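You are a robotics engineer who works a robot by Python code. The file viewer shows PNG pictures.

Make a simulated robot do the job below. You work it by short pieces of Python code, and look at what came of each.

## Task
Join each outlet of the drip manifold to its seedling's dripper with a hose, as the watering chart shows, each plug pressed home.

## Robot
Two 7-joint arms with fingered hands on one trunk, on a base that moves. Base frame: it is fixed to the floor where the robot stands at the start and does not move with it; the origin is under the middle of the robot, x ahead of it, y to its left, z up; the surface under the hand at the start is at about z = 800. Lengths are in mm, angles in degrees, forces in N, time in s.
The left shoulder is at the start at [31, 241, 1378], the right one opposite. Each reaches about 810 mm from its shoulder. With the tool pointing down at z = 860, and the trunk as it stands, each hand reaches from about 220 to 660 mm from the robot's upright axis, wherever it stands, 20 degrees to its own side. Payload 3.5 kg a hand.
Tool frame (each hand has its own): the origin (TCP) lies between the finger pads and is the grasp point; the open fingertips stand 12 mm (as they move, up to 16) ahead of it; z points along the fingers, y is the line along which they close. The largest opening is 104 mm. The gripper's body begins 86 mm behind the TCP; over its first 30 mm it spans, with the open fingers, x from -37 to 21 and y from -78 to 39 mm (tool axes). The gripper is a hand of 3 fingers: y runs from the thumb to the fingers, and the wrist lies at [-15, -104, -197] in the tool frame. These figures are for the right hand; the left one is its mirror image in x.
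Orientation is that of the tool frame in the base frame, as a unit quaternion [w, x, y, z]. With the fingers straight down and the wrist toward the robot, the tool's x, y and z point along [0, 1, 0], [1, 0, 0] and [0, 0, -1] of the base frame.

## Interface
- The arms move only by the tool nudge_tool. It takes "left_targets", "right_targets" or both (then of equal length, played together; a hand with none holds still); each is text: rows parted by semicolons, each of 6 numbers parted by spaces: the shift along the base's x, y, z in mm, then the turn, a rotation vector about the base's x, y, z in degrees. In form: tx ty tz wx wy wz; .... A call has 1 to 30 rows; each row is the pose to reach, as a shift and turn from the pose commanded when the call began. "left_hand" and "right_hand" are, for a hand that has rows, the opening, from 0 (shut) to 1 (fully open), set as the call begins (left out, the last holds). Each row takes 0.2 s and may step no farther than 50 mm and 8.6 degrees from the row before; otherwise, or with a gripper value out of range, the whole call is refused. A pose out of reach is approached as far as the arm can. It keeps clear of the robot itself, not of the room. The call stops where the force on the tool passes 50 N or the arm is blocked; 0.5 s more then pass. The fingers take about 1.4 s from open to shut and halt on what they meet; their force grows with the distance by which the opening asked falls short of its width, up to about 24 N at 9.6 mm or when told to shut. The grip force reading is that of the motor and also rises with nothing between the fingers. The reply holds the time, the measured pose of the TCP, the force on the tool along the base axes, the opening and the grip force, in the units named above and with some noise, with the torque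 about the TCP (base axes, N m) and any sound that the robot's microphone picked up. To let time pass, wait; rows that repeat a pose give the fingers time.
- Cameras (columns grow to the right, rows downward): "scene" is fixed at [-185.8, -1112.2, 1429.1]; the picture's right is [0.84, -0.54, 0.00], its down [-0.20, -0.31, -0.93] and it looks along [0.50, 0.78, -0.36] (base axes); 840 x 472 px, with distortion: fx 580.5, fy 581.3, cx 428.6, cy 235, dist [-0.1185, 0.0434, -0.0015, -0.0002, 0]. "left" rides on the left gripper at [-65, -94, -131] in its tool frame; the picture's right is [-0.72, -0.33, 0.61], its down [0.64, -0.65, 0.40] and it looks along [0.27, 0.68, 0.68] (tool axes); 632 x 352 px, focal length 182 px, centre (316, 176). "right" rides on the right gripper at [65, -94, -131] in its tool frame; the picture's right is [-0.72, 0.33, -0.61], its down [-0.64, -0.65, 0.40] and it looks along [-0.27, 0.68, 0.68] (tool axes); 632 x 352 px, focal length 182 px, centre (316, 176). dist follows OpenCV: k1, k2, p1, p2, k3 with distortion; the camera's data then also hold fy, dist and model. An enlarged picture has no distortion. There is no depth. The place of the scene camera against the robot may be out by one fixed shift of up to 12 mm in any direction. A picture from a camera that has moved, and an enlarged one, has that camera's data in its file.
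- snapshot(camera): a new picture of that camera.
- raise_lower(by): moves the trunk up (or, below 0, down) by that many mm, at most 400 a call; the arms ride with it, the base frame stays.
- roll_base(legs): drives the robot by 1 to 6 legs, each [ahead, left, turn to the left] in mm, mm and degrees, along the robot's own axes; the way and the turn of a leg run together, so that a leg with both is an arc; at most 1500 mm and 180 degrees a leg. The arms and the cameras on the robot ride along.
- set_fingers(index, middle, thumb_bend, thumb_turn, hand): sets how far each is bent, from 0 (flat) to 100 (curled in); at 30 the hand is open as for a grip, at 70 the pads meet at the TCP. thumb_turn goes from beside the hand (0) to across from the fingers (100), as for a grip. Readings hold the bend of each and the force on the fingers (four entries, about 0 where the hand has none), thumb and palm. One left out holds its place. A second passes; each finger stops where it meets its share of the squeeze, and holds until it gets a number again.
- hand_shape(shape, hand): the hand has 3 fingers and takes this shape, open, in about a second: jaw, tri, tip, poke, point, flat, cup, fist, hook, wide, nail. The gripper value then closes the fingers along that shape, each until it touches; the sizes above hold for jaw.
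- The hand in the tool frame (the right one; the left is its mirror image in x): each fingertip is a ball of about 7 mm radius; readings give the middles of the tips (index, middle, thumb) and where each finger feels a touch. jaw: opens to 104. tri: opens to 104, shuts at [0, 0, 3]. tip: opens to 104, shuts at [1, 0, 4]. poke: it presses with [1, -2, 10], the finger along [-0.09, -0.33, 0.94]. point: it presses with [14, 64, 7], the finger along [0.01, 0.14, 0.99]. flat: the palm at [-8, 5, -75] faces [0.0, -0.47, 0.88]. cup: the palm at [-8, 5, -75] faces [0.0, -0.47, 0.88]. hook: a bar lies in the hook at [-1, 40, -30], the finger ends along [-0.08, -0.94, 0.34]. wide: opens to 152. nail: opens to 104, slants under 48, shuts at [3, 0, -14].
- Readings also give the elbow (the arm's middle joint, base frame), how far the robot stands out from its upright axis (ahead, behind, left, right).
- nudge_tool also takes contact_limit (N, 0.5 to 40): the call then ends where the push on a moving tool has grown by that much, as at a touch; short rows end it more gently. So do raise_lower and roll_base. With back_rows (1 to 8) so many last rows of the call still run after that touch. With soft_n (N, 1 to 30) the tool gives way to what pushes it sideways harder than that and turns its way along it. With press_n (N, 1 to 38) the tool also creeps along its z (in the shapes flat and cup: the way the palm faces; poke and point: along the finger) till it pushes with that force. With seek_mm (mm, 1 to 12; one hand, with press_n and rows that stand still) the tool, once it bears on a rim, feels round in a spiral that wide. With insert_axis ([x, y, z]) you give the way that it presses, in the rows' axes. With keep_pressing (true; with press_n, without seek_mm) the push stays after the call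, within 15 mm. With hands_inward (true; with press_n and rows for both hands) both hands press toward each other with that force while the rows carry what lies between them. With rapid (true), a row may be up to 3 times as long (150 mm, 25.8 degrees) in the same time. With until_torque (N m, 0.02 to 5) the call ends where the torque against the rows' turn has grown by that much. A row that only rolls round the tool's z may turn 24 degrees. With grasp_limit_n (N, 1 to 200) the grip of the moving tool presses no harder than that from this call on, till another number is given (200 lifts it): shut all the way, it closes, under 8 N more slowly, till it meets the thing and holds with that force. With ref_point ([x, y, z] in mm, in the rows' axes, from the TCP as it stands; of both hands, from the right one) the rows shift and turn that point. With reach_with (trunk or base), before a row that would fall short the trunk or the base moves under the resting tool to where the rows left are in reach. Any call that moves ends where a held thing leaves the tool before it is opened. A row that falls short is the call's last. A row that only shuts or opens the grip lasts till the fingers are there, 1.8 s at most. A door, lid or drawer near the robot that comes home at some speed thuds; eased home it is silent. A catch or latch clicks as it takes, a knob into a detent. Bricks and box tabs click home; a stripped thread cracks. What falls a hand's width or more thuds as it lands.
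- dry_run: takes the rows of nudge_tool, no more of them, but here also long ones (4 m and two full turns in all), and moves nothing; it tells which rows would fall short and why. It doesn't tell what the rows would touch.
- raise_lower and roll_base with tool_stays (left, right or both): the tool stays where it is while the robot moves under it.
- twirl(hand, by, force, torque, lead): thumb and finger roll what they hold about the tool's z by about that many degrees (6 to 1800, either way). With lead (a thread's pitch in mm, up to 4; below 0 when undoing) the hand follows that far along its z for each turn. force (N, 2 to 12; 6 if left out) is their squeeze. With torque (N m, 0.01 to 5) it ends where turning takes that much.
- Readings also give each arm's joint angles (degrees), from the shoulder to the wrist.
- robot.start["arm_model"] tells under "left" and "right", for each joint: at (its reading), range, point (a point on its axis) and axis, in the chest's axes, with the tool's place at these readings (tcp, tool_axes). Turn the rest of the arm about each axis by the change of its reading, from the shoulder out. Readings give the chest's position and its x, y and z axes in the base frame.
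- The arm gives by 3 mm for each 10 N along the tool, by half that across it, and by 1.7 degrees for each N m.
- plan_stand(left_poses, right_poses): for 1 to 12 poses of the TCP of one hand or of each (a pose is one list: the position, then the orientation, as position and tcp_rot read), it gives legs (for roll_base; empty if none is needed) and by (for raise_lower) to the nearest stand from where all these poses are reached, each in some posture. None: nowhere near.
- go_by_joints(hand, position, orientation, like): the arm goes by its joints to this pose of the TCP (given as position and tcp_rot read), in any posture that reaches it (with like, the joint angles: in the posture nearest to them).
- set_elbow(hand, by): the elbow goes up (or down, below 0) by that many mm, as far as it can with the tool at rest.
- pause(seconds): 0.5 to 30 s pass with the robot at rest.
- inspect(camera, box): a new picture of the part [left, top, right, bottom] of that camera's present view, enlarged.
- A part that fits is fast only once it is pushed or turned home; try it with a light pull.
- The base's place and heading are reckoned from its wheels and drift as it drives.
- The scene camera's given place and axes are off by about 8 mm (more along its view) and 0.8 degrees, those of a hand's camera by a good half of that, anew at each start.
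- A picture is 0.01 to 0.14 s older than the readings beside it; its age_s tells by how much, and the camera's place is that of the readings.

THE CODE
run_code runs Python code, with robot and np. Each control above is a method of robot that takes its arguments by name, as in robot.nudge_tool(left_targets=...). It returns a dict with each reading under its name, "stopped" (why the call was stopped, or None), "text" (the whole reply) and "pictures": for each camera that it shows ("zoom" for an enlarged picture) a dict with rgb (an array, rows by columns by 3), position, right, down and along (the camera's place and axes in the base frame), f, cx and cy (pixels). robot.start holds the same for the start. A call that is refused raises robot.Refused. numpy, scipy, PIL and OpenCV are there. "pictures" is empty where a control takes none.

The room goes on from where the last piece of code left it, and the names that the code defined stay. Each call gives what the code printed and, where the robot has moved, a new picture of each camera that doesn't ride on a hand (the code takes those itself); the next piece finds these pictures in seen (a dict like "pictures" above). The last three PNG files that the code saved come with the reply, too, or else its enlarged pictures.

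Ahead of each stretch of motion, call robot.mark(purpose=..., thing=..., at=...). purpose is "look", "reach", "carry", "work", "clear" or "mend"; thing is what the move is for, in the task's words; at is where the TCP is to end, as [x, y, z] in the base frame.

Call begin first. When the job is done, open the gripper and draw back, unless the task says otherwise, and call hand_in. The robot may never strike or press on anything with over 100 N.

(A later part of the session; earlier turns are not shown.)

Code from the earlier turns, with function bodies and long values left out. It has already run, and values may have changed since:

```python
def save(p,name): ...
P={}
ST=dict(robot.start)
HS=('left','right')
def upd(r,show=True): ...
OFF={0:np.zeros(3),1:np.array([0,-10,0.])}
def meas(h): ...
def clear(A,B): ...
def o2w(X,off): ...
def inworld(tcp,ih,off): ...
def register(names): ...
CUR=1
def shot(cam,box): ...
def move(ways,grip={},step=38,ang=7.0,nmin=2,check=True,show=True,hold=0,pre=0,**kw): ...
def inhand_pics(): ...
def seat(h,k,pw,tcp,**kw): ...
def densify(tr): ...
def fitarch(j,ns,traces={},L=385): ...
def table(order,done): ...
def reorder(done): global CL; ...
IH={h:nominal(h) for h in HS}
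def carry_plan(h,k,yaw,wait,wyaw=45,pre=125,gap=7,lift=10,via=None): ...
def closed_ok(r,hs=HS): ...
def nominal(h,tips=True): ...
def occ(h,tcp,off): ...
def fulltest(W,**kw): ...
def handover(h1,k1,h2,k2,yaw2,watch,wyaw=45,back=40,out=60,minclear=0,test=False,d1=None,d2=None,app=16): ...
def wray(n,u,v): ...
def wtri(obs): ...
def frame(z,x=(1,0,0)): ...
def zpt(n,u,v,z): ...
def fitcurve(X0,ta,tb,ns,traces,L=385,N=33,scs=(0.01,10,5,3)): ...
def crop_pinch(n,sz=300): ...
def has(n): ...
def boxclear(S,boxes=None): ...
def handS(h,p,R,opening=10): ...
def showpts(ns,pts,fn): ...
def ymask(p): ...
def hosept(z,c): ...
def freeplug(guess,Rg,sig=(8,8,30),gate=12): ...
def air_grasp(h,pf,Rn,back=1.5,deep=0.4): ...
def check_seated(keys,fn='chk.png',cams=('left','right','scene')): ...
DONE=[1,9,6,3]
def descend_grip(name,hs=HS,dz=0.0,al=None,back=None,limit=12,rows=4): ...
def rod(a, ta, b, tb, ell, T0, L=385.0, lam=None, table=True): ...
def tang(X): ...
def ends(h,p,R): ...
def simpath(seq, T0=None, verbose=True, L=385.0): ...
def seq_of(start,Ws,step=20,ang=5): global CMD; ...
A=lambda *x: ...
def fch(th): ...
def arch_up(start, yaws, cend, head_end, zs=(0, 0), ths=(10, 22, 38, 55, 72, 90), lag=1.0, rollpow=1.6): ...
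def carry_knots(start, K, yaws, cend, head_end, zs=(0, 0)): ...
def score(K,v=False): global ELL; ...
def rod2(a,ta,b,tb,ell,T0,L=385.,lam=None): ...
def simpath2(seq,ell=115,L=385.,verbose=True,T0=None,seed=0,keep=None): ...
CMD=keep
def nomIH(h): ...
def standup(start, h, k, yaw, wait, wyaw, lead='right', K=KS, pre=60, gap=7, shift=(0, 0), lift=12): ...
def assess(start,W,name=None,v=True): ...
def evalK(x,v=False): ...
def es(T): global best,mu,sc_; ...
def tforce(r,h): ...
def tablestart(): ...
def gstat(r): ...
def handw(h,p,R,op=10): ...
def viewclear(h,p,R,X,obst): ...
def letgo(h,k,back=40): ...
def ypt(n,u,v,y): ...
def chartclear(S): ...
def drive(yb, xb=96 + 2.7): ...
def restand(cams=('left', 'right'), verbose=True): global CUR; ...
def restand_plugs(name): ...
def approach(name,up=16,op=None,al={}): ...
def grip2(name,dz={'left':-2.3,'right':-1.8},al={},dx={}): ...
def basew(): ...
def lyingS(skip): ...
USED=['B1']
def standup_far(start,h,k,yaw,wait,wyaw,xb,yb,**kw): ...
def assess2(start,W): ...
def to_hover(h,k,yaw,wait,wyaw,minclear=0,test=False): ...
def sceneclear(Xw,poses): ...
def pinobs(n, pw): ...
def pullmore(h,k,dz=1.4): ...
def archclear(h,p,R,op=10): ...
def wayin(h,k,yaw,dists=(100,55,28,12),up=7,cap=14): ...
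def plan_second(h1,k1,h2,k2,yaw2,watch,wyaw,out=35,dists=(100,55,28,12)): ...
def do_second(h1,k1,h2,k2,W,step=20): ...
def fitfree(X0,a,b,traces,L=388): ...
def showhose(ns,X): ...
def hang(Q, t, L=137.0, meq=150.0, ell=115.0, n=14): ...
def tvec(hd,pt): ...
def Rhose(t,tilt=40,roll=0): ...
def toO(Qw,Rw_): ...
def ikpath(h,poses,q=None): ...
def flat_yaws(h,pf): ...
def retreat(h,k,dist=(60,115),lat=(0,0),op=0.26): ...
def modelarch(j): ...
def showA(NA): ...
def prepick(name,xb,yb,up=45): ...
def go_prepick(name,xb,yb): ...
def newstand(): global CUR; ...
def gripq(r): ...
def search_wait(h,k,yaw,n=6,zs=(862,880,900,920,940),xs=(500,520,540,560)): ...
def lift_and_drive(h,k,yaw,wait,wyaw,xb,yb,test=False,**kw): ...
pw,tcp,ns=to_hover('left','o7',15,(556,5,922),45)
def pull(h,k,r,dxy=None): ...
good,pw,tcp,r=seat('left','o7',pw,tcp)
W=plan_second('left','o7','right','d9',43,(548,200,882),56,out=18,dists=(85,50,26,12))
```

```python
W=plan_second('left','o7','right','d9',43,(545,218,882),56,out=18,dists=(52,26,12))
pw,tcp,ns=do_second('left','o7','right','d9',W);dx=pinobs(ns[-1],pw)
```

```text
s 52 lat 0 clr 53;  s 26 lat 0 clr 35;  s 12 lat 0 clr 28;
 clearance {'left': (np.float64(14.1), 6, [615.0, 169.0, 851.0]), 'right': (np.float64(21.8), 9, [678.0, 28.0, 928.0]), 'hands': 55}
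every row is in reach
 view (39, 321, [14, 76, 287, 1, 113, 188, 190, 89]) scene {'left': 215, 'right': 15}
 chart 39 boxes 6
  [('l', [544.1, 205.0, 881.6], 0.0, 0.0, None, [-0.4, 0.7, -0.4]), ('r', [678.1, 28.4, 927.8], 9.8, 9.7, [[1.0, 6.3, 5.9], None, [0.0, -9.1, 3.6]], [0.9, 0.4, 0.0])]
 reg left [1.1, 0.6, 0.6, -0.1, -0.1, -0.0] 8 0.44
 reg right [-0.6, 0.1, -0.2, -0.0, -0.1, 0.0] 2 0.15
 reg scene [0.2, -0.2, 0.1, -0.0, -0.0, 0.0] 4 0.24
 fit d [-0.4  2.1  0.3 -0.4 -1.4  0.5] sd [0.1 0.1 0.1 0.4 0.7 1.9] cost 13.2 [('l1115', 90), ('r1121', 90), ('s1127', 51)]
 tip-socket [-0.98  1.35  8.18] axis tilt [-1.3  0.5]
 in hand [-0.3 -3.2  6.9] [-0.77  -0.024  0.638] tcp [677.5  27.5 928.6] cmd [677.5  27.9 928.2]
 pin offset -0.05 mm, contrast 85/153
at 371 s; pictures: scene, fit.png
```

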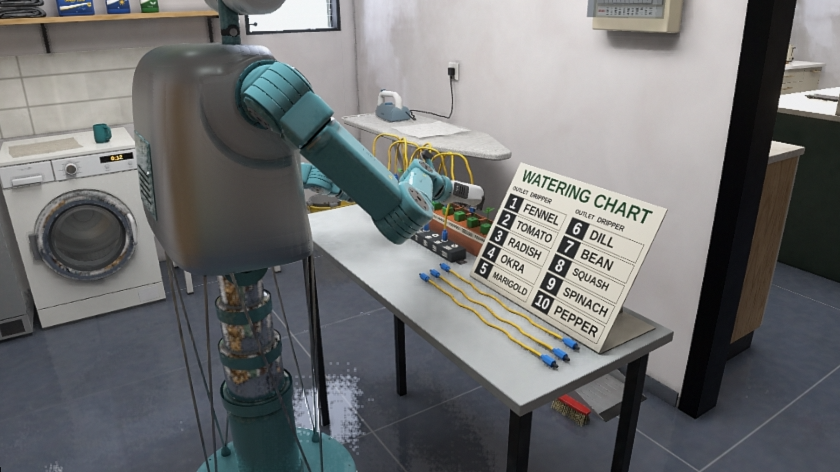

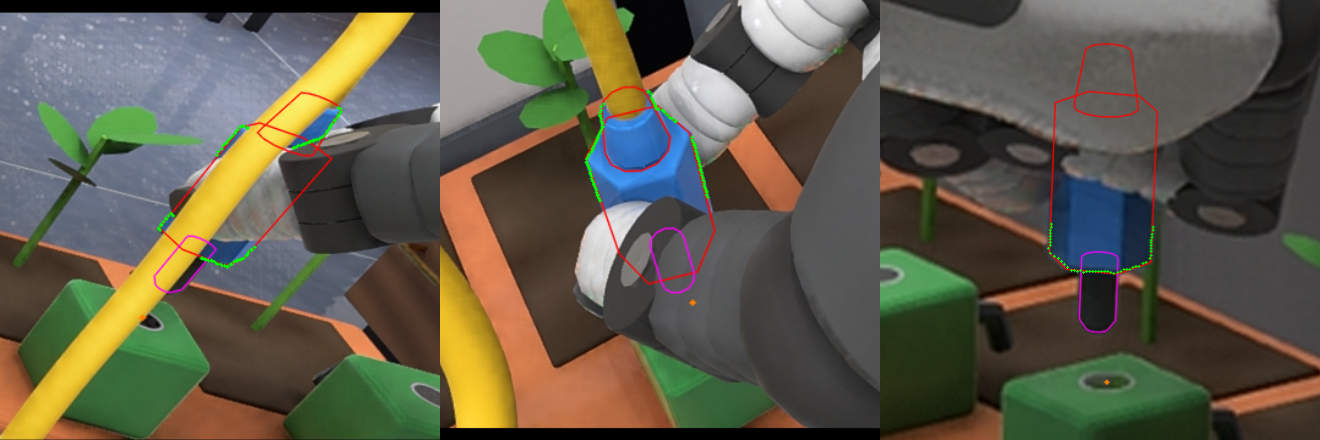

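```python
good,pw,tcp,r=seat('right','d9',pw,tcp);gstat(r);print(r['left_joint angles'],r['right_joint angles'])
```

```text
! heard: snap
 press right d9 snap True F [-1.4, -2.3, 15.4] z 906.4 cmd 897.5 None
 pull F [0.9, -0.3, -1.5] z 907.6 []
 pull2 F [0.2, -1.1, -2.6] z 908.1 []
 reg left [1.2, 0.6, 0.4, -0.1, -0.1, -0.0] 9 0.41
 reg right [-0.3, 0.1, 0.4, 0.0, -0.1, -0.0] 2 0.21
 reg scene [0.1, -0.0, -0.6, 0.0, -0.0, 0.0] 3 0.18
 fit d [ 0.5 -1.  -0.6 -0.5  1.7 -3.8] sd [0.1 0.1 0.1 0.5 0.8 2.6] cost 11.0 [('l1128', 90), ('r1134', 90), ('s1140', 50)]
 tip-socket [ -0.06  -0.34 -10.81] axis tilt [ 0.5 -1. ]
 in hand [-0.9 -2.2  7.1] [-0.775  0.005  0.632] tcp [677.1  27.3 910.2] cmd [677.5  27.  910.8]
 SEATED
  [('l', [543.1, 205.5, 882.4], 0.0, 0.2, None, [-0.2, -0.2, 0.6]), ('r', [678.1, 28.1, 908.1], 15.0, 13.3, [[1.3, 7.2, 5.7], None, [-0.3, -7.8, 3.1]], [0.2, -1.1, -2.6])]
[17.6, 36.6, -53.2, 110.0, -16.8, -48.1, 124.6] [40.8, 18.4, -61.9, 84.2, -15.8, -60.6, 135.8]
at 377 s; pictures: scene, fit.png
```

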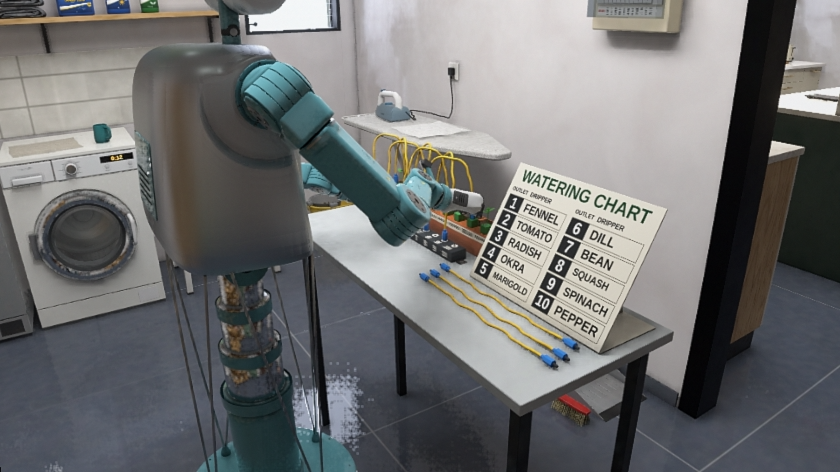

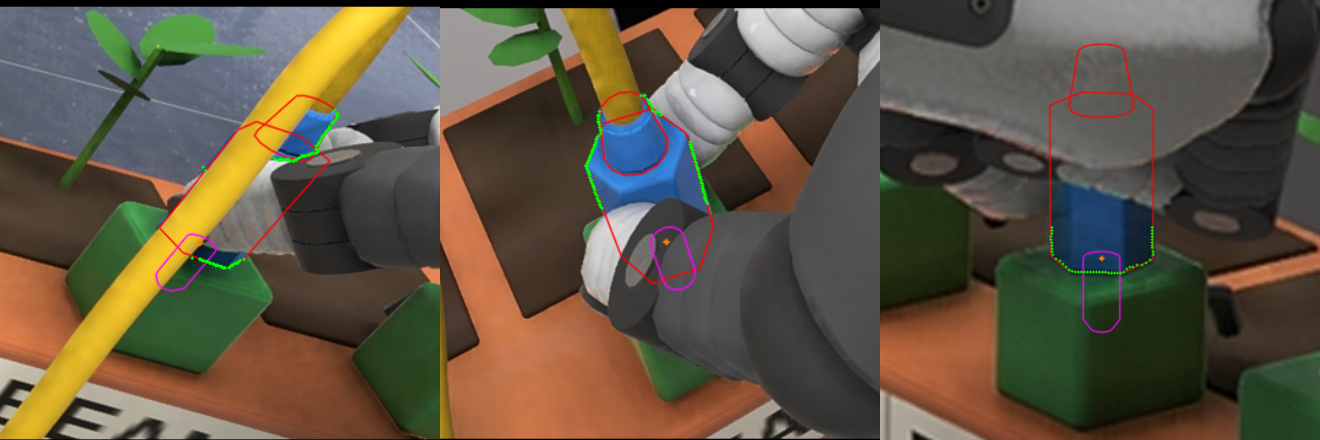

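```python
retreat('right','d9',dist=(50,115),lat=(0,-25),op=0.25)
print(chartclear(handw('right',*CMD['right'],op=26)),ST['right_joint angles'])
NA=[shot(c,None) for c in ('left','right')]+[shot('scene',[340,110,520,240])]
for n_ in NA: register([n_])
modelarch(7);DONE.append(7)
for j in (7,9): fitarch(j,NA,L=392)
showA(NA);table([8,10],DONE);table([10,8],DONE)
```

```text
clearance {'right': (np.float64(25.3), 9, [675.0, 26.0, 913.0]), 'left': (np.float64(58.2), 6, [543.0, 205.0, 883.0]), 'hands': 155}
every row is in reach
  [('l', [542.9, 205.8, 882.5], 0.0, 0.0, None, [0.1, -0.1, -0.3]), ('r', [575.2, -27.3, 933.7], 0.0, 0.0, None, [-0.3, 0.5, 0.6])]
62.09230111426048 [29.1, 35.6, -61.3, 114.7, -18.2, -71.8, 137.2]
7 35.0 [[623, 181, 863], [625, 184, 900], [627, 187, 937], [629, 187, 973], [635, 181, 1010], [645, 163, 1039], [659, 131, 1051], [671, 97, 1045], [680, 72, 1020], [683, 58, 986], [684, 50, 950]]
9 35.0 [[623, 89, 863], [627, 88, 900], [634, 83, 936], [641, 80, 972], [649, 88, 1007], [660, 107, 1036], [675, 136, 1052], [686, 169, 1044], [690, 196, 1019], [689, 212, 986], [686, 219, 950]]
8 d r [-15, -10, 2, 18, 27, 31, 32, 34, 36, 37, 39, 42, 43]
8 o l [1, 5, 9, 13, 13, 7, 0, -6, -13, -10, -7, -13, -19]
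10 d l [2, 6, -2, -9, -15, -11, -7, -4, -10, -17, -20, -15, -20]
10 o r [1, 5, 8, 12, 17, 19, 21, 22, 24, 26, 28, 23, 13]
10 d l [2, 6, -2, -9, -15, -11, -2, -4, -10, -17, -20, -15, -20]
10 o r [1, 5, 8, 12, 17, 19, 21, 22, 24, 26, 28, 30, 28]
8 d r [-15, -10, -2, -12, -15, -11, -2, 7, 16, 24, 33, 37, 42]
8 o l [-1, 5, 9, 13, 13, 7, 0, -6, -13, -10, -7, -13, -19]
at 380 s; pictures: scene, a1.png, a2.png
```

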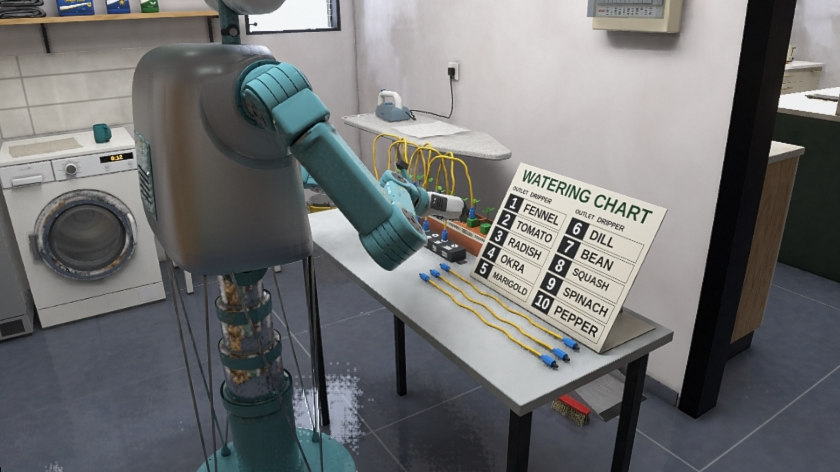

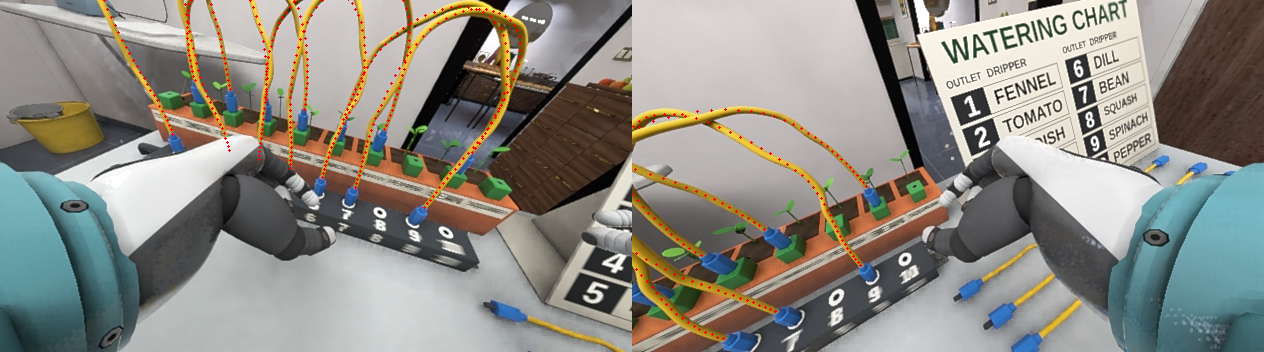

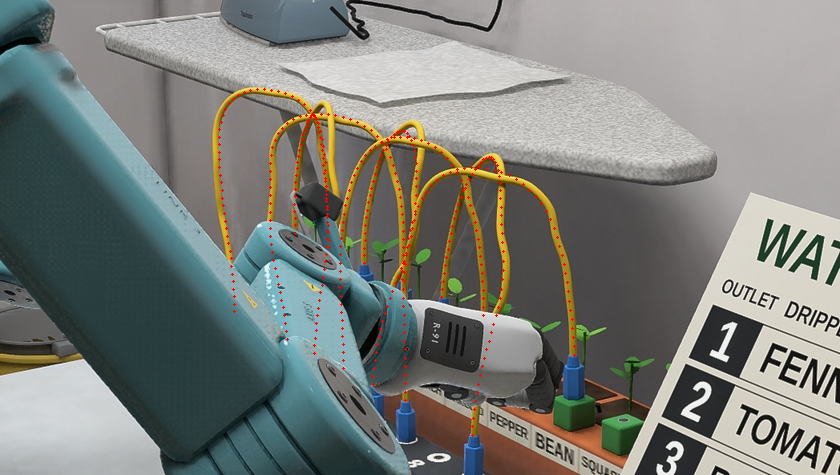

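```python
go_prepick('B3',95,-222);restand_plugs('B3');USED.append('B3')
```

```text
clearance {'left': (np.float64(59.1), 6, [542.0, 206.0, 883.0]), 'right': (np.float64(97.9), 9, [572.0, -29.0, 932.0]), 'hands': 99}
every row is in reach
[42.4, 22.4, -86.6, 106.3, -7.3, -113.0, 58.9] [45.2, 37.3, -90.9, 115.8, -2.6, -110.7, 66.2] [429.0, 240.0, 384.0, 460.0]
leg [9, -319, 0]
[87.1, -221.0, 0.2] None
 locate B3l [481.3 -29.7  89.6] d [ 2.   5.7 -0. ] cost 3.8
 locate B3r [ 476.8 -462.6  -90.8] d [-0.   5.3 -0.5] cost 5.3
 locate B3l [481.2 -29.8  89.6] d [-0.1 -0.1  0. ] cost 5.5
 locate B3r [ 476.7 -462.6  -90.8] d [-0.  0. -0.] cost 5.9
 OFF [ 1.44 -8.81 -1.1 ] {'left': array([0.3, 0.1, 0.2]), 'right': array([-0.3, -0.1, -0.3])}
at 386 s; pictures: scene, loc.png
```

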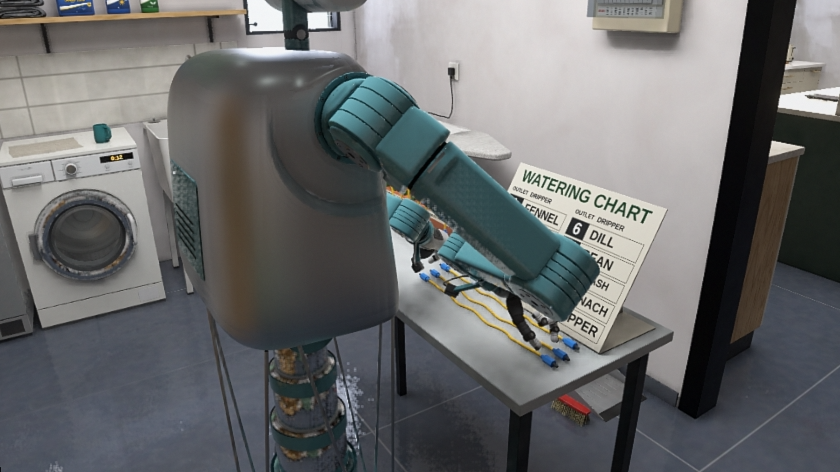

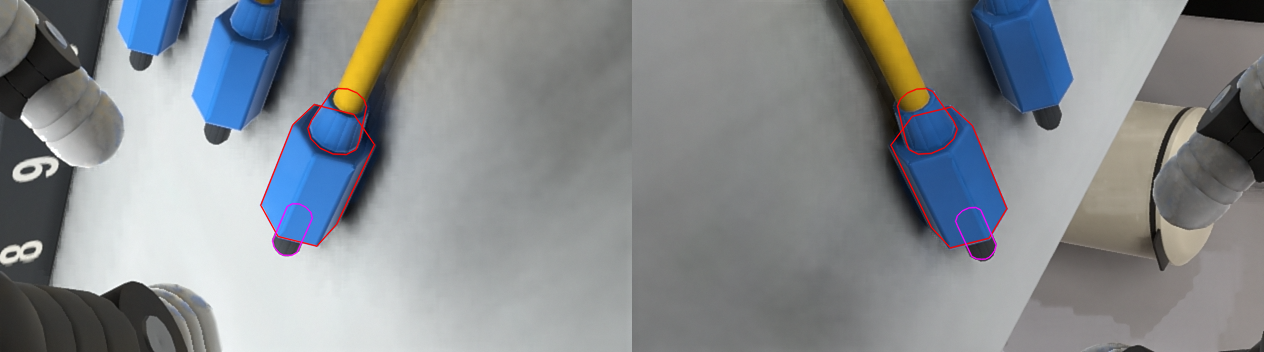

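```python
approach('B3',op=0.185);print([ST[h+'_fingertips'] for h in HS],[ST[h+'_grip_width'] for h in HS])
ok=grip2('B3',dz={'left':-1.9,'right':-1.4},dx={'left':0.2,'right':0.2});print(ok);gstat(ST);gripq(ST);inhand_pics();b=shot('scene',[510,320,590,375]);save(P[b],'z2.png')
```

```text
locate B3l [479.8 -36.   89.5] d [ 0.3 -0.8 -0.3] cost 6.4
 locate B3r [ 474.2 -463.5  -90.5] d [-2.3  4.6  0.1] cost 8.6
left meas-cmd [-0.4  0.2  0.1] [-1.9 -1.6 -0.6]
right meas-cmd [ 0.1 -0.1 -3.2] [-0.9 -1.  -0.8]
[[[-0.4, 14.8, 3.7], [8.2, -3.6, -47.9], [-0.2, -15.6, 2.4]], [[0.6, 8.0, 1.1], [-9.4, -3.2, -49.4], [1.8, -10.6, 1.4]]] [16.9, 18.2]
 down [('left', [477.3, -48.6, 811.7], 0.7, 0.0, 0.6), ('right', [464.3, -466.0, 811.6], 1.6, 0.0, 1.3)]
 down [('left', [477.5, -48.7, 811.3], 5.3, 3.2, 1.9), ('right', [464.0, -466.3, 811.5], 0.2, 0.3, 0.5)]
 down [('left', [477.8, -49.2, 811.8], 4.1, 2.6, 1.8), ('right', [464.3, -466.2, 811.1], 4.5, 3.9, 1.4)]
 grip [('left', 8.2, 25.4, 21.9, [-1.0, 12.4, 2.8], [0.1, -12.6, 2.5]), ('right', 14.2, 24.7, 20.5, [1.3, 11.4, 2.9], [-0.5, -11.9, 3.0])]
True
  [('l', [478.3, -49.2, 812.8], 25.4, 21.9, [[-1.5, 8.4, 5.1], None, [-0.4, -7.0, 3.0]], [1.5, -0.1, 5.2]), ('r', [464.5, -465.8, 811.1], 24.7, 20.5, [[1.2, 7.9, 5.2], None, [-0.5, -7.9, 2.2]], [-0.9, 0.3, 4.6])]
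 quality {'left': np.True_, 'right': False} [[65.0, 98.0, 66.0, 100.0], [67.0, 100.0, 64.0, 100.0]]
at 392 s; pictures: scene, loc.png, ih.png, z2.png
```

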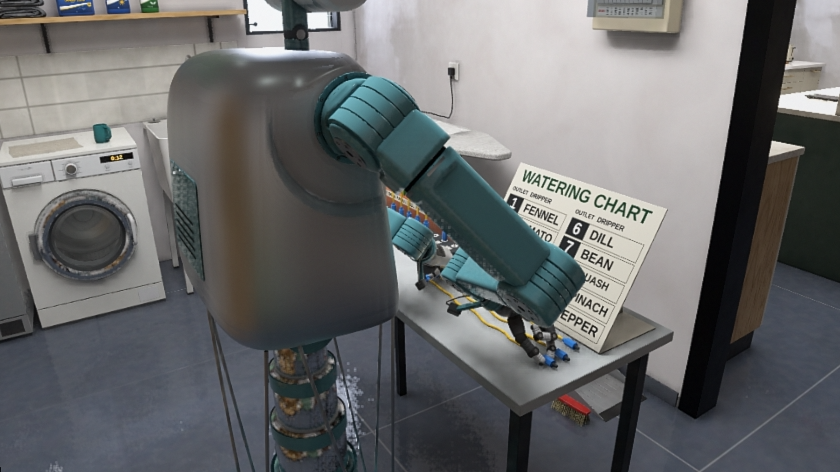

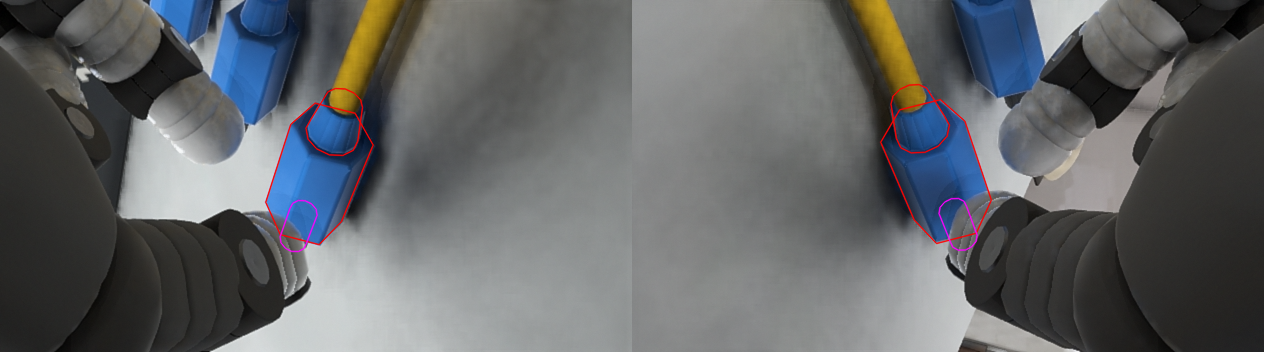

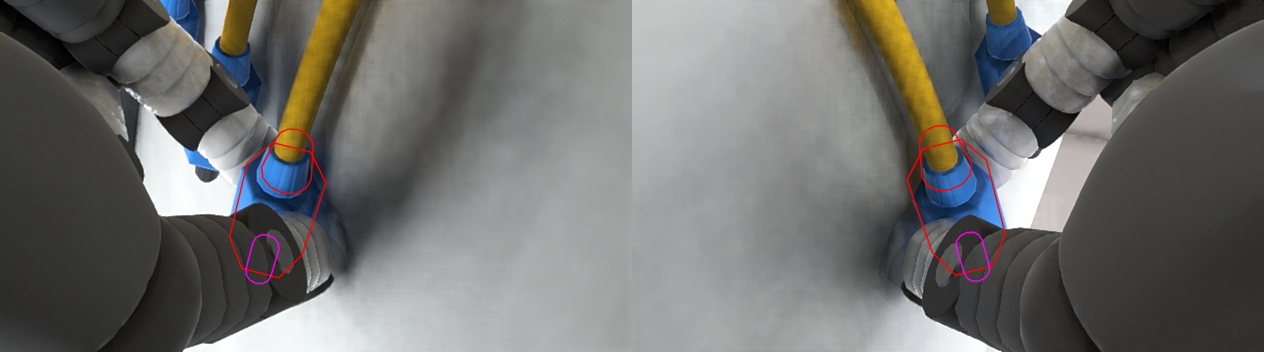

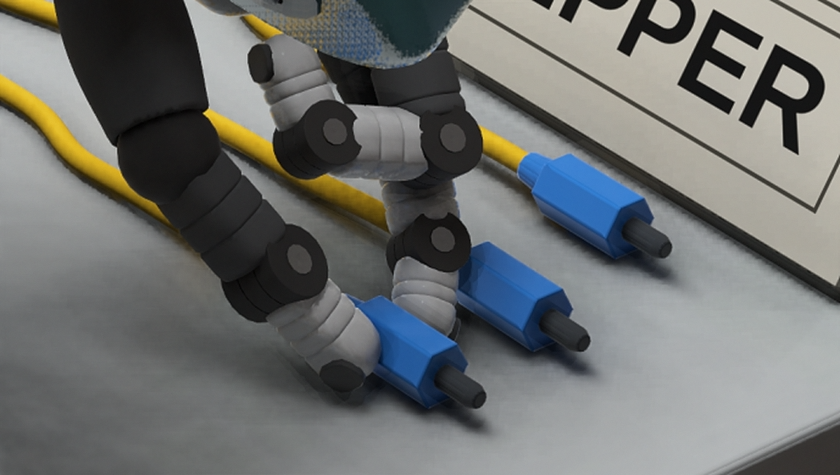

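```python
def fstat(r,h): print(' ',r[h+'_position'],r[h+'_wrist_force'],r[h+'_finger forces'],r[h+'_grip_width'],r[h+'_fingertips'],r[h+'_bend'])
def regrip(h,dz=1.0,dy=0,dx=0):
    p,R=CMD[h];robot.mark(purpose='mend',thing='weak pinch on the '+h+' plug',at=p.round().tolist())
    r=move({h:[(p+[dx,0,4.5],R)]},grip={h:0.22},pre=2,hold=2,show=False);fstat(r,h)
    r=move({h:[(p+[dx,dy,dz],R)]},grip={h:0.18},pre=2,show=False);fstat(r,h)
    return r
def closeit(hs):
    a={}
    for h in hs: a[h+'_targets']='; '.join(['0 0 0 0 0 0']*4);a[h+'_hand']=0
    r=upd(robot.nudge_tool(**a,grasp_limit_n=200),False);closed_ok(r);gstat(r);q=gripq(r)
    for h in HS: IH[h]=nominal(h)
    return q
r=regrip('right',dz=0.8,dy=-2)
```

```text
[463.1, -467.7, 813.8] [-0.5, -0.1, 0.5] [0.0, 0.1, 0.1, 0.1, 0.0, 0.0] 21.3 [[0.5, 18.3, 3.6], [-9.0, -3.9, -50.3], [-0.1, -19.3, 3.4]] [60.0, 95.0, 61.0, 100.0]
  [462.7, -467.5, 811.1] [-0.1, 0.1, 0.5] [0.0, 0.0, 0.1, 0.0, 1.3, 0.0] 20.4 [[0.2, 15.8, 3.8], [-8.8, -4.1, -47.1], [0.1, -17.9, 4.2]] [63.0, 93.0, 62.0, 100.0]
at 396 s; pictures: scene
```

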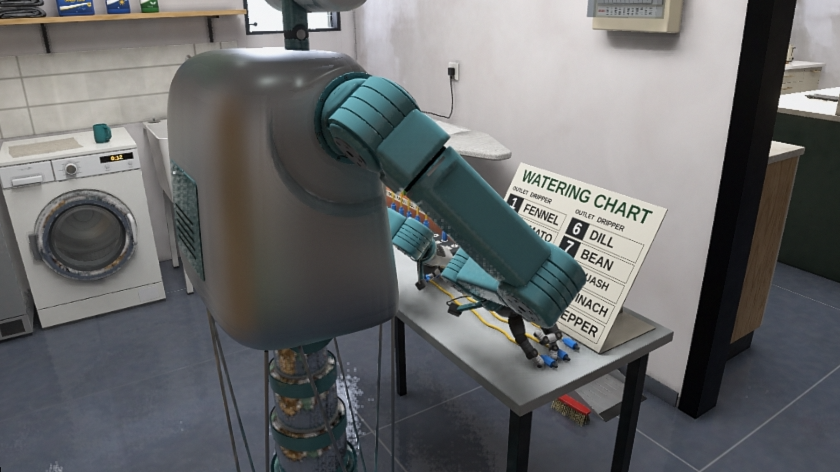

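```python
q=closeit(['right']);inhand_pics()
search_wait('right','o10',35)
```

```text
grip [('left', 8.2, 25.9, 22.2, [-1.0, 12.4, 2.8], [0.1, -12.6, 2.5]), ('right', 12.2, 12.5, 12.6, [-0.1, 12.3, 3.9], [-0.8, -12.6, 2.1])]
  [('l', [478.3, -49.2, 812.8], 25.9, 22.2, [[-0.6, 8.8, 5.6], None, [1.0, -7.5, 3.0]], [1.1, 0.5, 5.5]), ('r', [462.5, -468.0, 811.1], 12.5, 12.6, [[0.4, 8.2, 4.0], None, [0.6, -6.7, 3.4]], [0.0, -0.8, 1.5])]
 quality {'left': np.True_, 'right': False} [[65.0, 100.0, 66.0, 100.0], [66.0, 98.0, 66.0, 100.0]]
([500.0, 213.0, 862.0], 60, 208, 35, 334, [9, 69], 135)
([500.0, 188.0, 862.0], 60, 186, 31, 321, [8, 64], 110)
([560.0, 244.0, 862.0], 60, 210, 44, 314, [8, 76], 136)
([560.0, 223.0, 862.0], 60, 190, 40, 300, [7, 72], 116)
([540.0, 236.0, 862.0], 60, 210, 41, 321, [8, 74], 137)
([500.0, 213.0, 862.0], 50, 207, 39, 324, [8, 73], 116)
at 397 s; pictures: scene, ih.png
```

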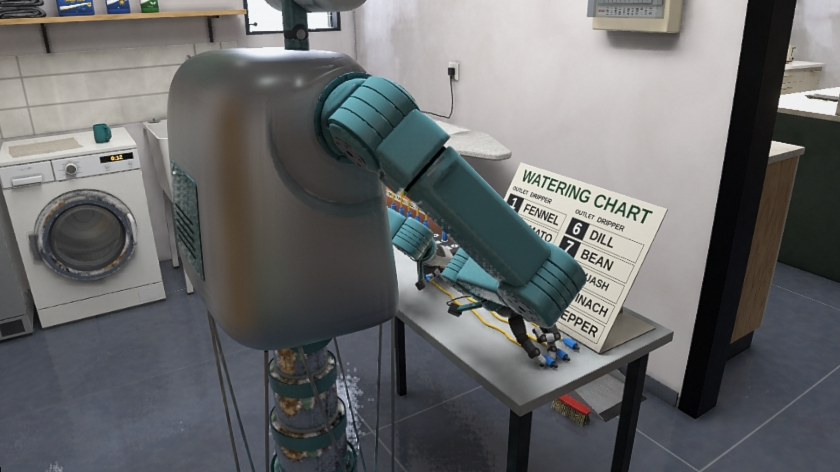

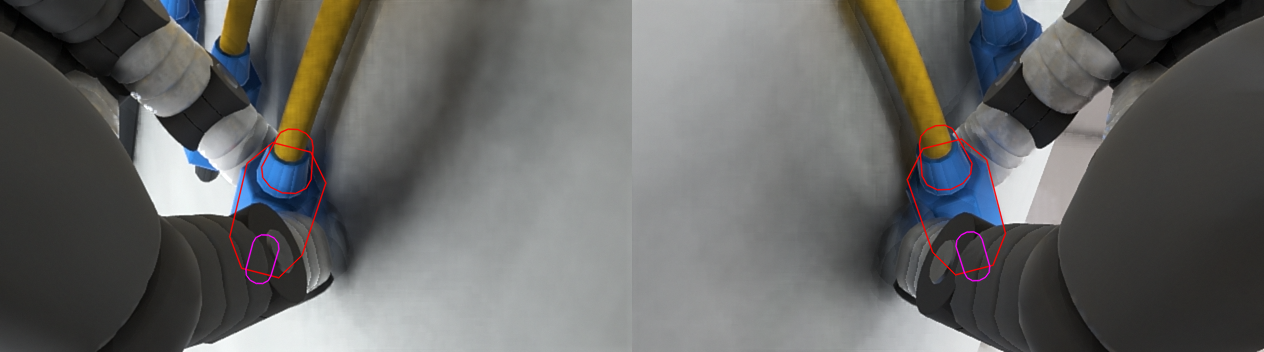

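```python
r=upd(robot.pause(seconds=0.5),False);closed_ok(r);gstat(r);gripq(r)
for h in HS: IH[h]=nominal(h)
WA=lift_and_drive('right','o10',35,(540,212,875),45,90,112,test=True)
```

```text
grip [('left', 8.2, 25.6, 22.2, [-1.0, 12.4, 2.8], [0.1, -12.6, 2.5]), ('right', 12.9, 11.6, 10.3, [1.9, 12.0, 4.7], [-0.4, -13.4, 2.2])]
  [('l', [478.3, -49.2, 812.8], 25.6, 22.2, [[-1.3, 8.9, 5.6], None, [0.2, -7.0, 2.9]], [1.4, -0.1, 6.0]), ('r', [462.6, -467.9, 811.0], 11.6, 10.3, [[0.9, 8.5, 5.4], None, [0.8, -7.3, 2.1]], [0.3, 0.1, 2.2])]
 quality {'left': np.True_, 'right': False} [[65.0, 100.0, 66.0, 100.0], [66.0, 100.0, 65.0, 100.0]]
 ell 115 peak R 7.6 L 7.5; ell 105 peak R 9.8 L 11.8;
  left manifold/chart/hand-lying/plug-lying/pin-table [89. 67.  2. 15.  1.]
  right manifold/chart/hand-lying/plug-lying/pin-table [279.  21.   5.   7.   2.]
  hands 92
every row is in reach 27 every row is in reach {'left': array([ 507., -148.,  877.]), 'right': array([ 566., -336.,  877.])}
at 398 s; pictures: scene
```

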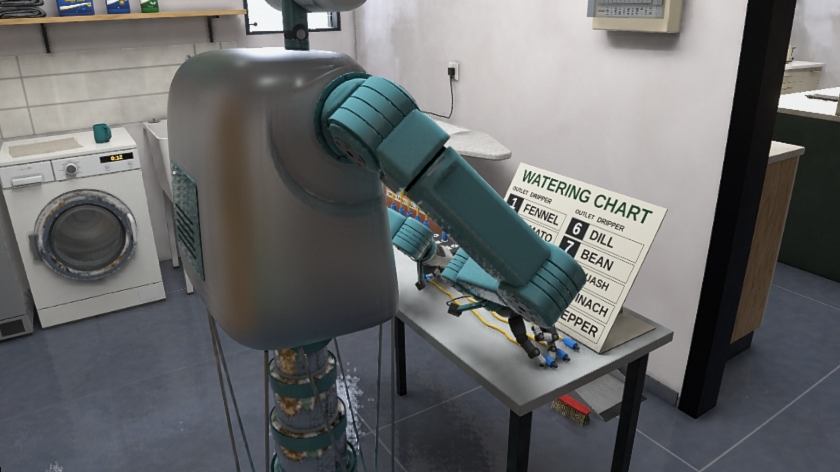

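```python
lift_and_drive('right','o10',35,(540,212,875),45,90,112,pre=80)
```

```text
ell 115 peak R 7.6 L 7.6; ell 105 peak R 9.8 L 11.9;
  left manifold/chart/hand-lying/plug-lying/pin-table [89. 67.  2. 15.  1.]
  right manifold/chart/hand-lying/plug-lying/pin-table [296.  35.   5.   8.   2.]
  hands 93
every row is in reach 27 every row is in reach {'left': array([ 497., -155.,  877.]), 'right': array([ 550., -347.,  877.])}
  [('l', [498.0, -157.2, 880.6], 9.9, 9.9, [[-1.7, 8.5, 4.8], None, [-2.1, -7.9, 3.9]], [-0.3, 0.4, 0.0]), ('r', [550.6, -348.6, 877.2], 8.9, 8.6, [[0.8, 8.5, 3.5], None, [-0.1, -6.7, 4.5]], [0.4, 0.3, -0.1])]
[7.7, 24.7, -56.8, 114.9, -37.3, -67.6, 131.9] [15.2, 28.2, -55.8, 109.9, -32.1, -72.1, 139.6]
CHECK GRIP
at 404 s; pictures: scene, ih.png
```

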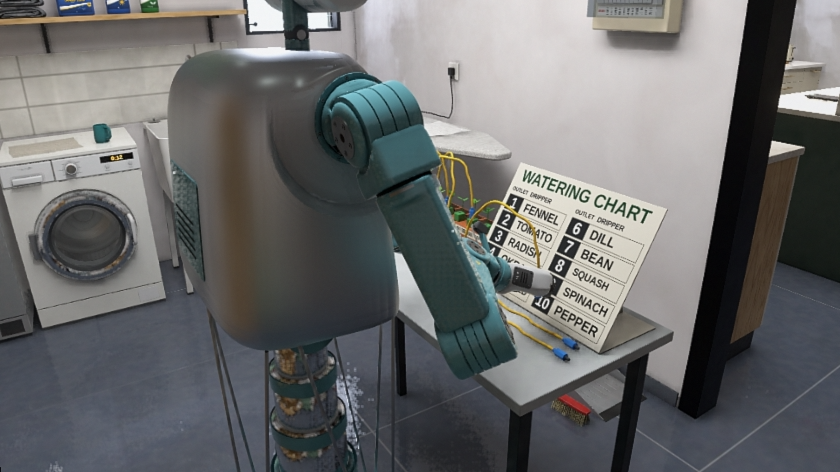

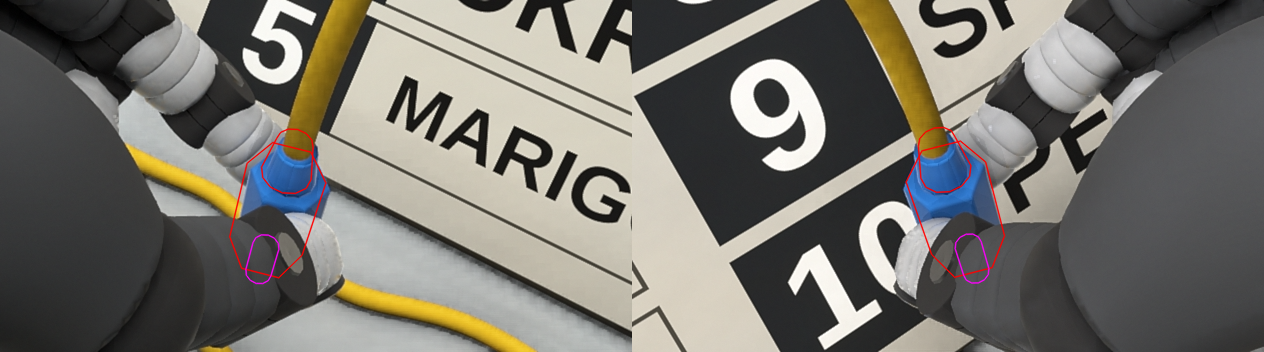

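```python
r=drive(112,90);gstat(r);restand();print(basew(),{g:o2w(CMD[g][0],OFF[CUR])[0].round() for g in HS},ST['right_fingertips']);inhand_pics()
```

```text
leg [0, 334, 0]
  ! stopped in leg 1: the held thing left the tool; the commanded pose is now the measured one
[83.6, 0.0, 0.4] stopped in leg 1: the held thing left the tool; the commanded pose is now the measured one
  [('l', [495.9, 66.5, 880.5], 0.0, 0.0, None, [0.0, -0.6, 0.1]), ('r', [550.4, -124.1, 878.1], 8.6, 8.7, [[0.5, 7.6, 4.0], None, [0.2, -6.7, 3.6]], [0.1, -0.5, -0.9])]
 stand 7 [  2.18 -13.12  -1.2 ] rings ['lo10', 'lo2', 'lo8', 'rd10', 'rd8', 'ro10'] rms 0.23
 stand 7 [  2.18 -13.12  -1.2 ] rings ['lo10', 'lo2', 'lo8', 'rd10', 'rd8', 'ro10'] rms 0.23
 stand 7 [  2.18 -13.12  -1.2 ] rings ['lo10', 'lo2', 'lo8', 'rd10', 'rd8', 'ro10'] rms 0.23
[86.49175883  2.32809446  0.        ] {'left': array([497.,  79., 880.]), 'right': array([ 555., -112.,  878.])} [[1.9, 12.0, 4.7], [-8.5, -2.2, -59.4], [-1.4, -12.6, 2.6]]
at 406 s; pictures: scene, ih.png
```

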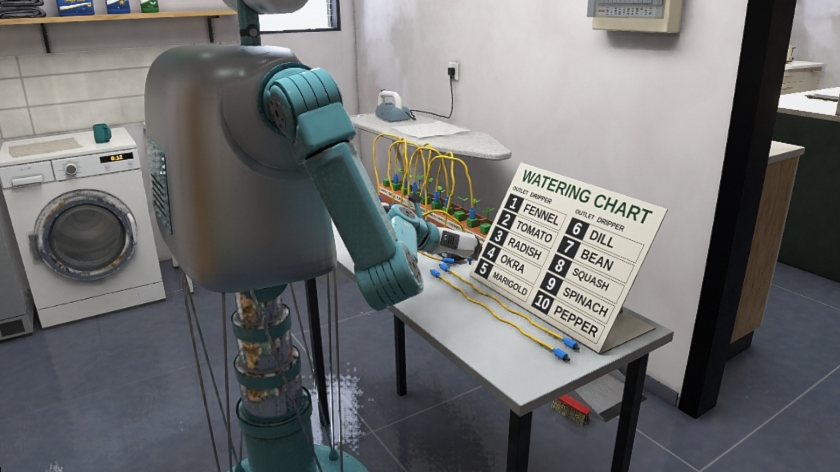

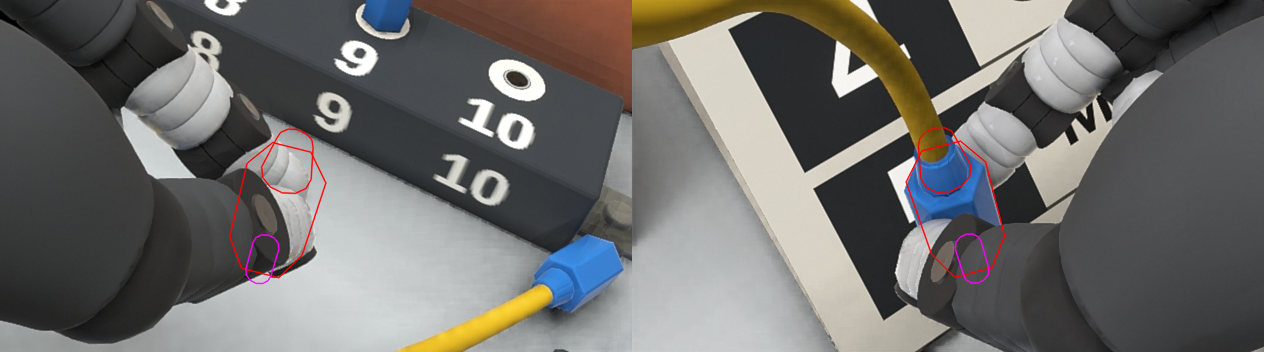

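```python
print(ST['text'][-600:])
a2=shot('left',None);b2=shot('right',None);c2=shot('scene',[380,180,520,300])
for n_,f in ((a2,'l.png'),(b2,'r.png'),(c2,'s.png')): save(P[n_],f)
```

```text
, 0.0, 0.0, 8.7, 0.1]
right_fingertips: [[1.9, 12.0, 4.7], [-8.5, -2.2, -59.4], [-1.4, -12.6, 2.6]]
right_touch: [[0.5, 7.6, 4.0], -, [0.2, -6.7, 3.6]]
right_joint angles: [15.2, 28.3, -55.7, 110.0, -32.0, -72.0, 139.5]
right_elbow: [201.2, -359.7, 1010.0]
trunk travel left (down, up): [-374.0, 380.0]
robot x, y, heading: [83.6, 0.0, 0.4]
stands out: [487.0, 240.0, 415.0, 434.0]
chest position: [110.9, -0.5, 1279.0]
chest axes: [[0.9971, 0.0052, -0.0759], [-0.0052, 1.0, 0.0003], [0.0759, 0.0001, 0.9971]]
stopped in leg 1: the held thing left the tool; the commanded pose is now the measured one
at 406 s; pictures: l.png, r.png, s.png
```

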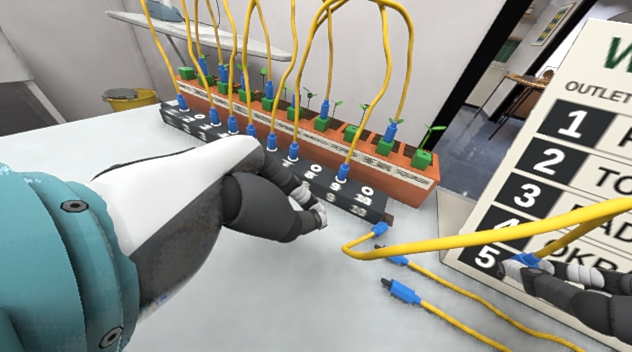

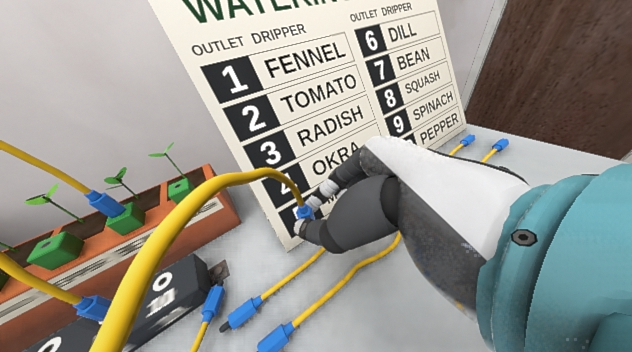

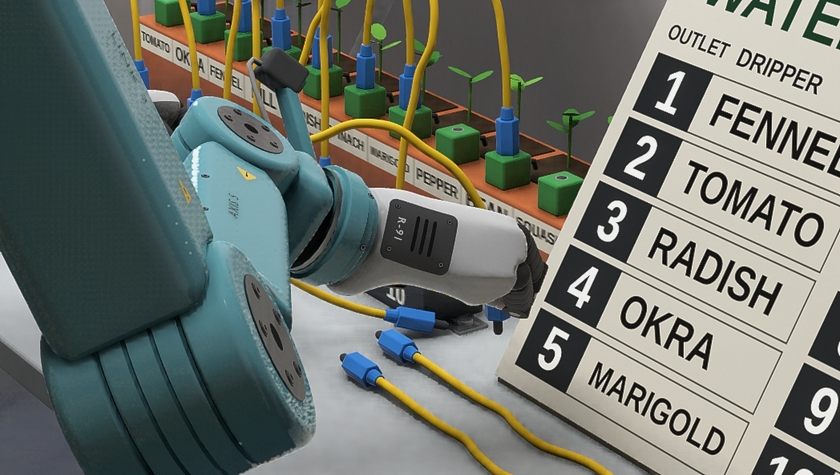

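```python
a3=shot('left',[300,160,632,345]);save(P[a3],'l.png')
for n_ in (a2,b2,c2,a3): register([n_])
cen,e=wtri([(a2,380,229),(b2,213,302),(c2,412,319)]);print(cen,e)
col,e=wtri([(a2,373,234),(b2,207,321),(c2,386,315)]);print(col,e)
ax=(cen-col)/np.linalg.norm(cen-col);xx=np.cross([0,0,1.],ax);xx/=np.linalg.norm(xx)
pf=freeplug(cen,np.array([xx,np.cross(ax,xx),ax]).T,sig=(5,10,30),gate=6)
```

```text
[577.5604854    6.34734    812.70194022] [np.float64(0.5), np.float64(0.6), np.float64(0.5)]
[561.95947754  13.58836078 816.00173153] [np.float64(0.5), np.float64(0.3), np.float64(0.3)]
 reg left [-0.2, 0.1, 0.4, -0.0, -0.0, 0.1] 5 0.13
 reg right [0.1, -0.1, 0.1, 0.0, -0.1, -0.0] 5 0.29
 reg scene [0.0, 0.1, -0.0, -0.0, 0.0, 0.0] 1 0.0
 fit d [  1.7   0.2  -1.1   3.4  -0.1 -28. ] sd [0.1 0.1 0.1 0.4 0.6 1.4] cost 38.0 [('l1179', 90), ('r1185', 90), ('s1191', 90)]
[579.2   6.6 811.6] [ 0.87 -0.42 -0.24] corner heading 72
at 406 s; pictures: l.png, fit.png
```

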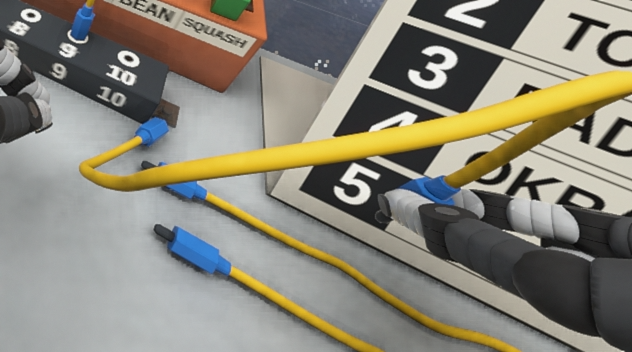

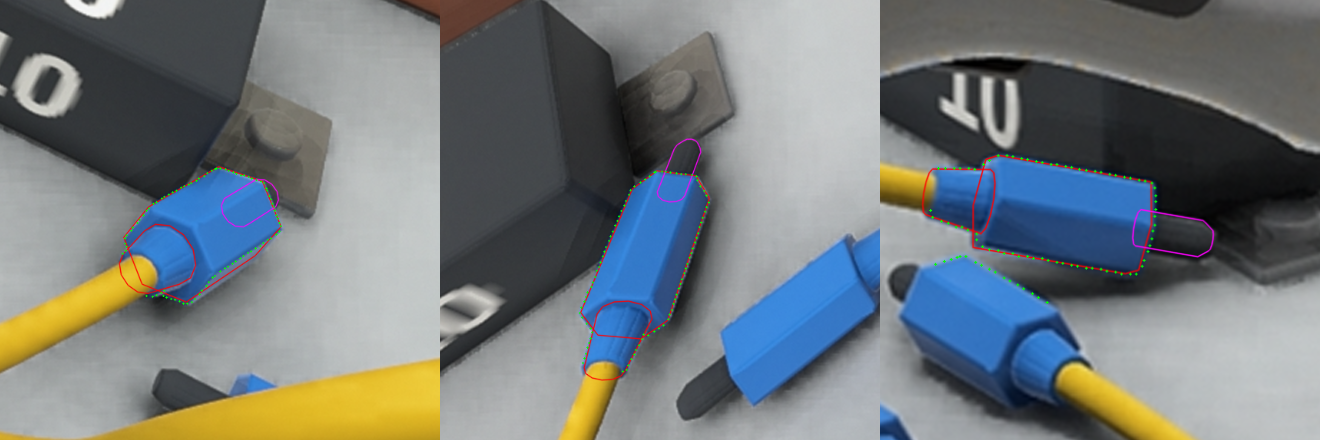

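```python
tcpR=meas('right');pr=inworld(tcpR,IH['right'],OFF[CUR]);ca=pr[0]-pr[1][:,2]*20.2;cb=pf[0]-pf[1][:,2]*20.2
TRC={a3:[(447,185),(500,155),(560,122),(615,98),(630,85),(580,88),(500,112),(420,133),(330,152),(240,166),(160,177),(115,183),(90,176),(87,165),(105,156),(137,141)],
 b2:[(303,203),(295,185),(275,174),(250,175),(215,185),(185,208),(160,245),(135,290),(110,345)],
 c2:[(482,205),(462,180),(430,152),(395,128),(360,123),(330,132),(312,140)]}
XH=fitfree(np.array([ca,ca+[-15,10,55],ca+[-60,55,85],[455,10,930],[460,40,865],[510,35,830],cb]),ca,cb,TRC,L=396)
s=np.r_[0,np.cumsum(np.linalg.norm(np.diff(XH,axis=0),axis=1))];TG=np.gradient(XH,axis=0);TG/=np.linalg.norm(TG,axis=1)[:,None]
for i in range(0,33,2): print(i,round(s[i]),XH[i].round(),TG[i].round(2),'clr R %.0f L %.0f'%(clear(np.r_[XH[i],2.5][None],handw('right',*tcpR)),clear(np.r_[XH[i],2.5][None],handw('left',*CMD['left']))))
showhose((a3,b2,c2),XH)
```

```text
cost 26.687943074019103 len 402.24088694114346
0 0 [ 558. -109.  894.] [-0.05  0.06  1.  ] clr R 9 L 180
2 25 [ 555. -106.  919.] [-0.19  0.23  0.95] clr R 26 L 180
4 50 [547. -98. 941.] [-0.45  0.44  0.78] clr R 36 L 175
6 76 [534. -85. 958.] [-0.57  0.51  0.65] clr R 43 L 168
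8 101 [519. -71. 973.] [-0.6   0.67  0.45] clr R 55 L 159
10 126 [504. -52. 978.] [-0.63  0.77 -0.12] clr R 42 L 136
12 151 [489. -34. 969.] [-0.53  0.72 -0.44] clr R 44 L 116
14 176 [477. -15. 958.] [-0.45  0.76 -0.47] clr R 58 L 94
16 201 [467.   4. 945.] [-0.33  0.76 -0.56] clr R 78 L 69
18 227 [460.  22. 929.] [-0.14  0.67 -0.73] clr R 102 L 46
20 252 [461.  37. 909.] [ 0.18  0.49 -0.85] clr R 126 L 27
22 277 [469.  46. 887.] [ 0.46  0.22 -0.86] clr R 141 L 14
24 302 [483.  48. 866.] [ 0.64 -0.05 -0.76] clr R 145 L 14
26 327 [501.  44. 849.] [ 0.74 -0.25 -0.62] clr R 141 L 29
28 352 [520.  36. 835.] [ 0.79 -0.37 -0.48] clr R 134 L 51
30 377 [540.  26. 825.] [ 0.83 -0.42 -0.37] clr R 126 L 74
32 402 [562.  15. 817.] [ 0.85 -0.42 -0.31] clr R 120 L 97
at 406 s; pictures: t1.png, t2.png
```

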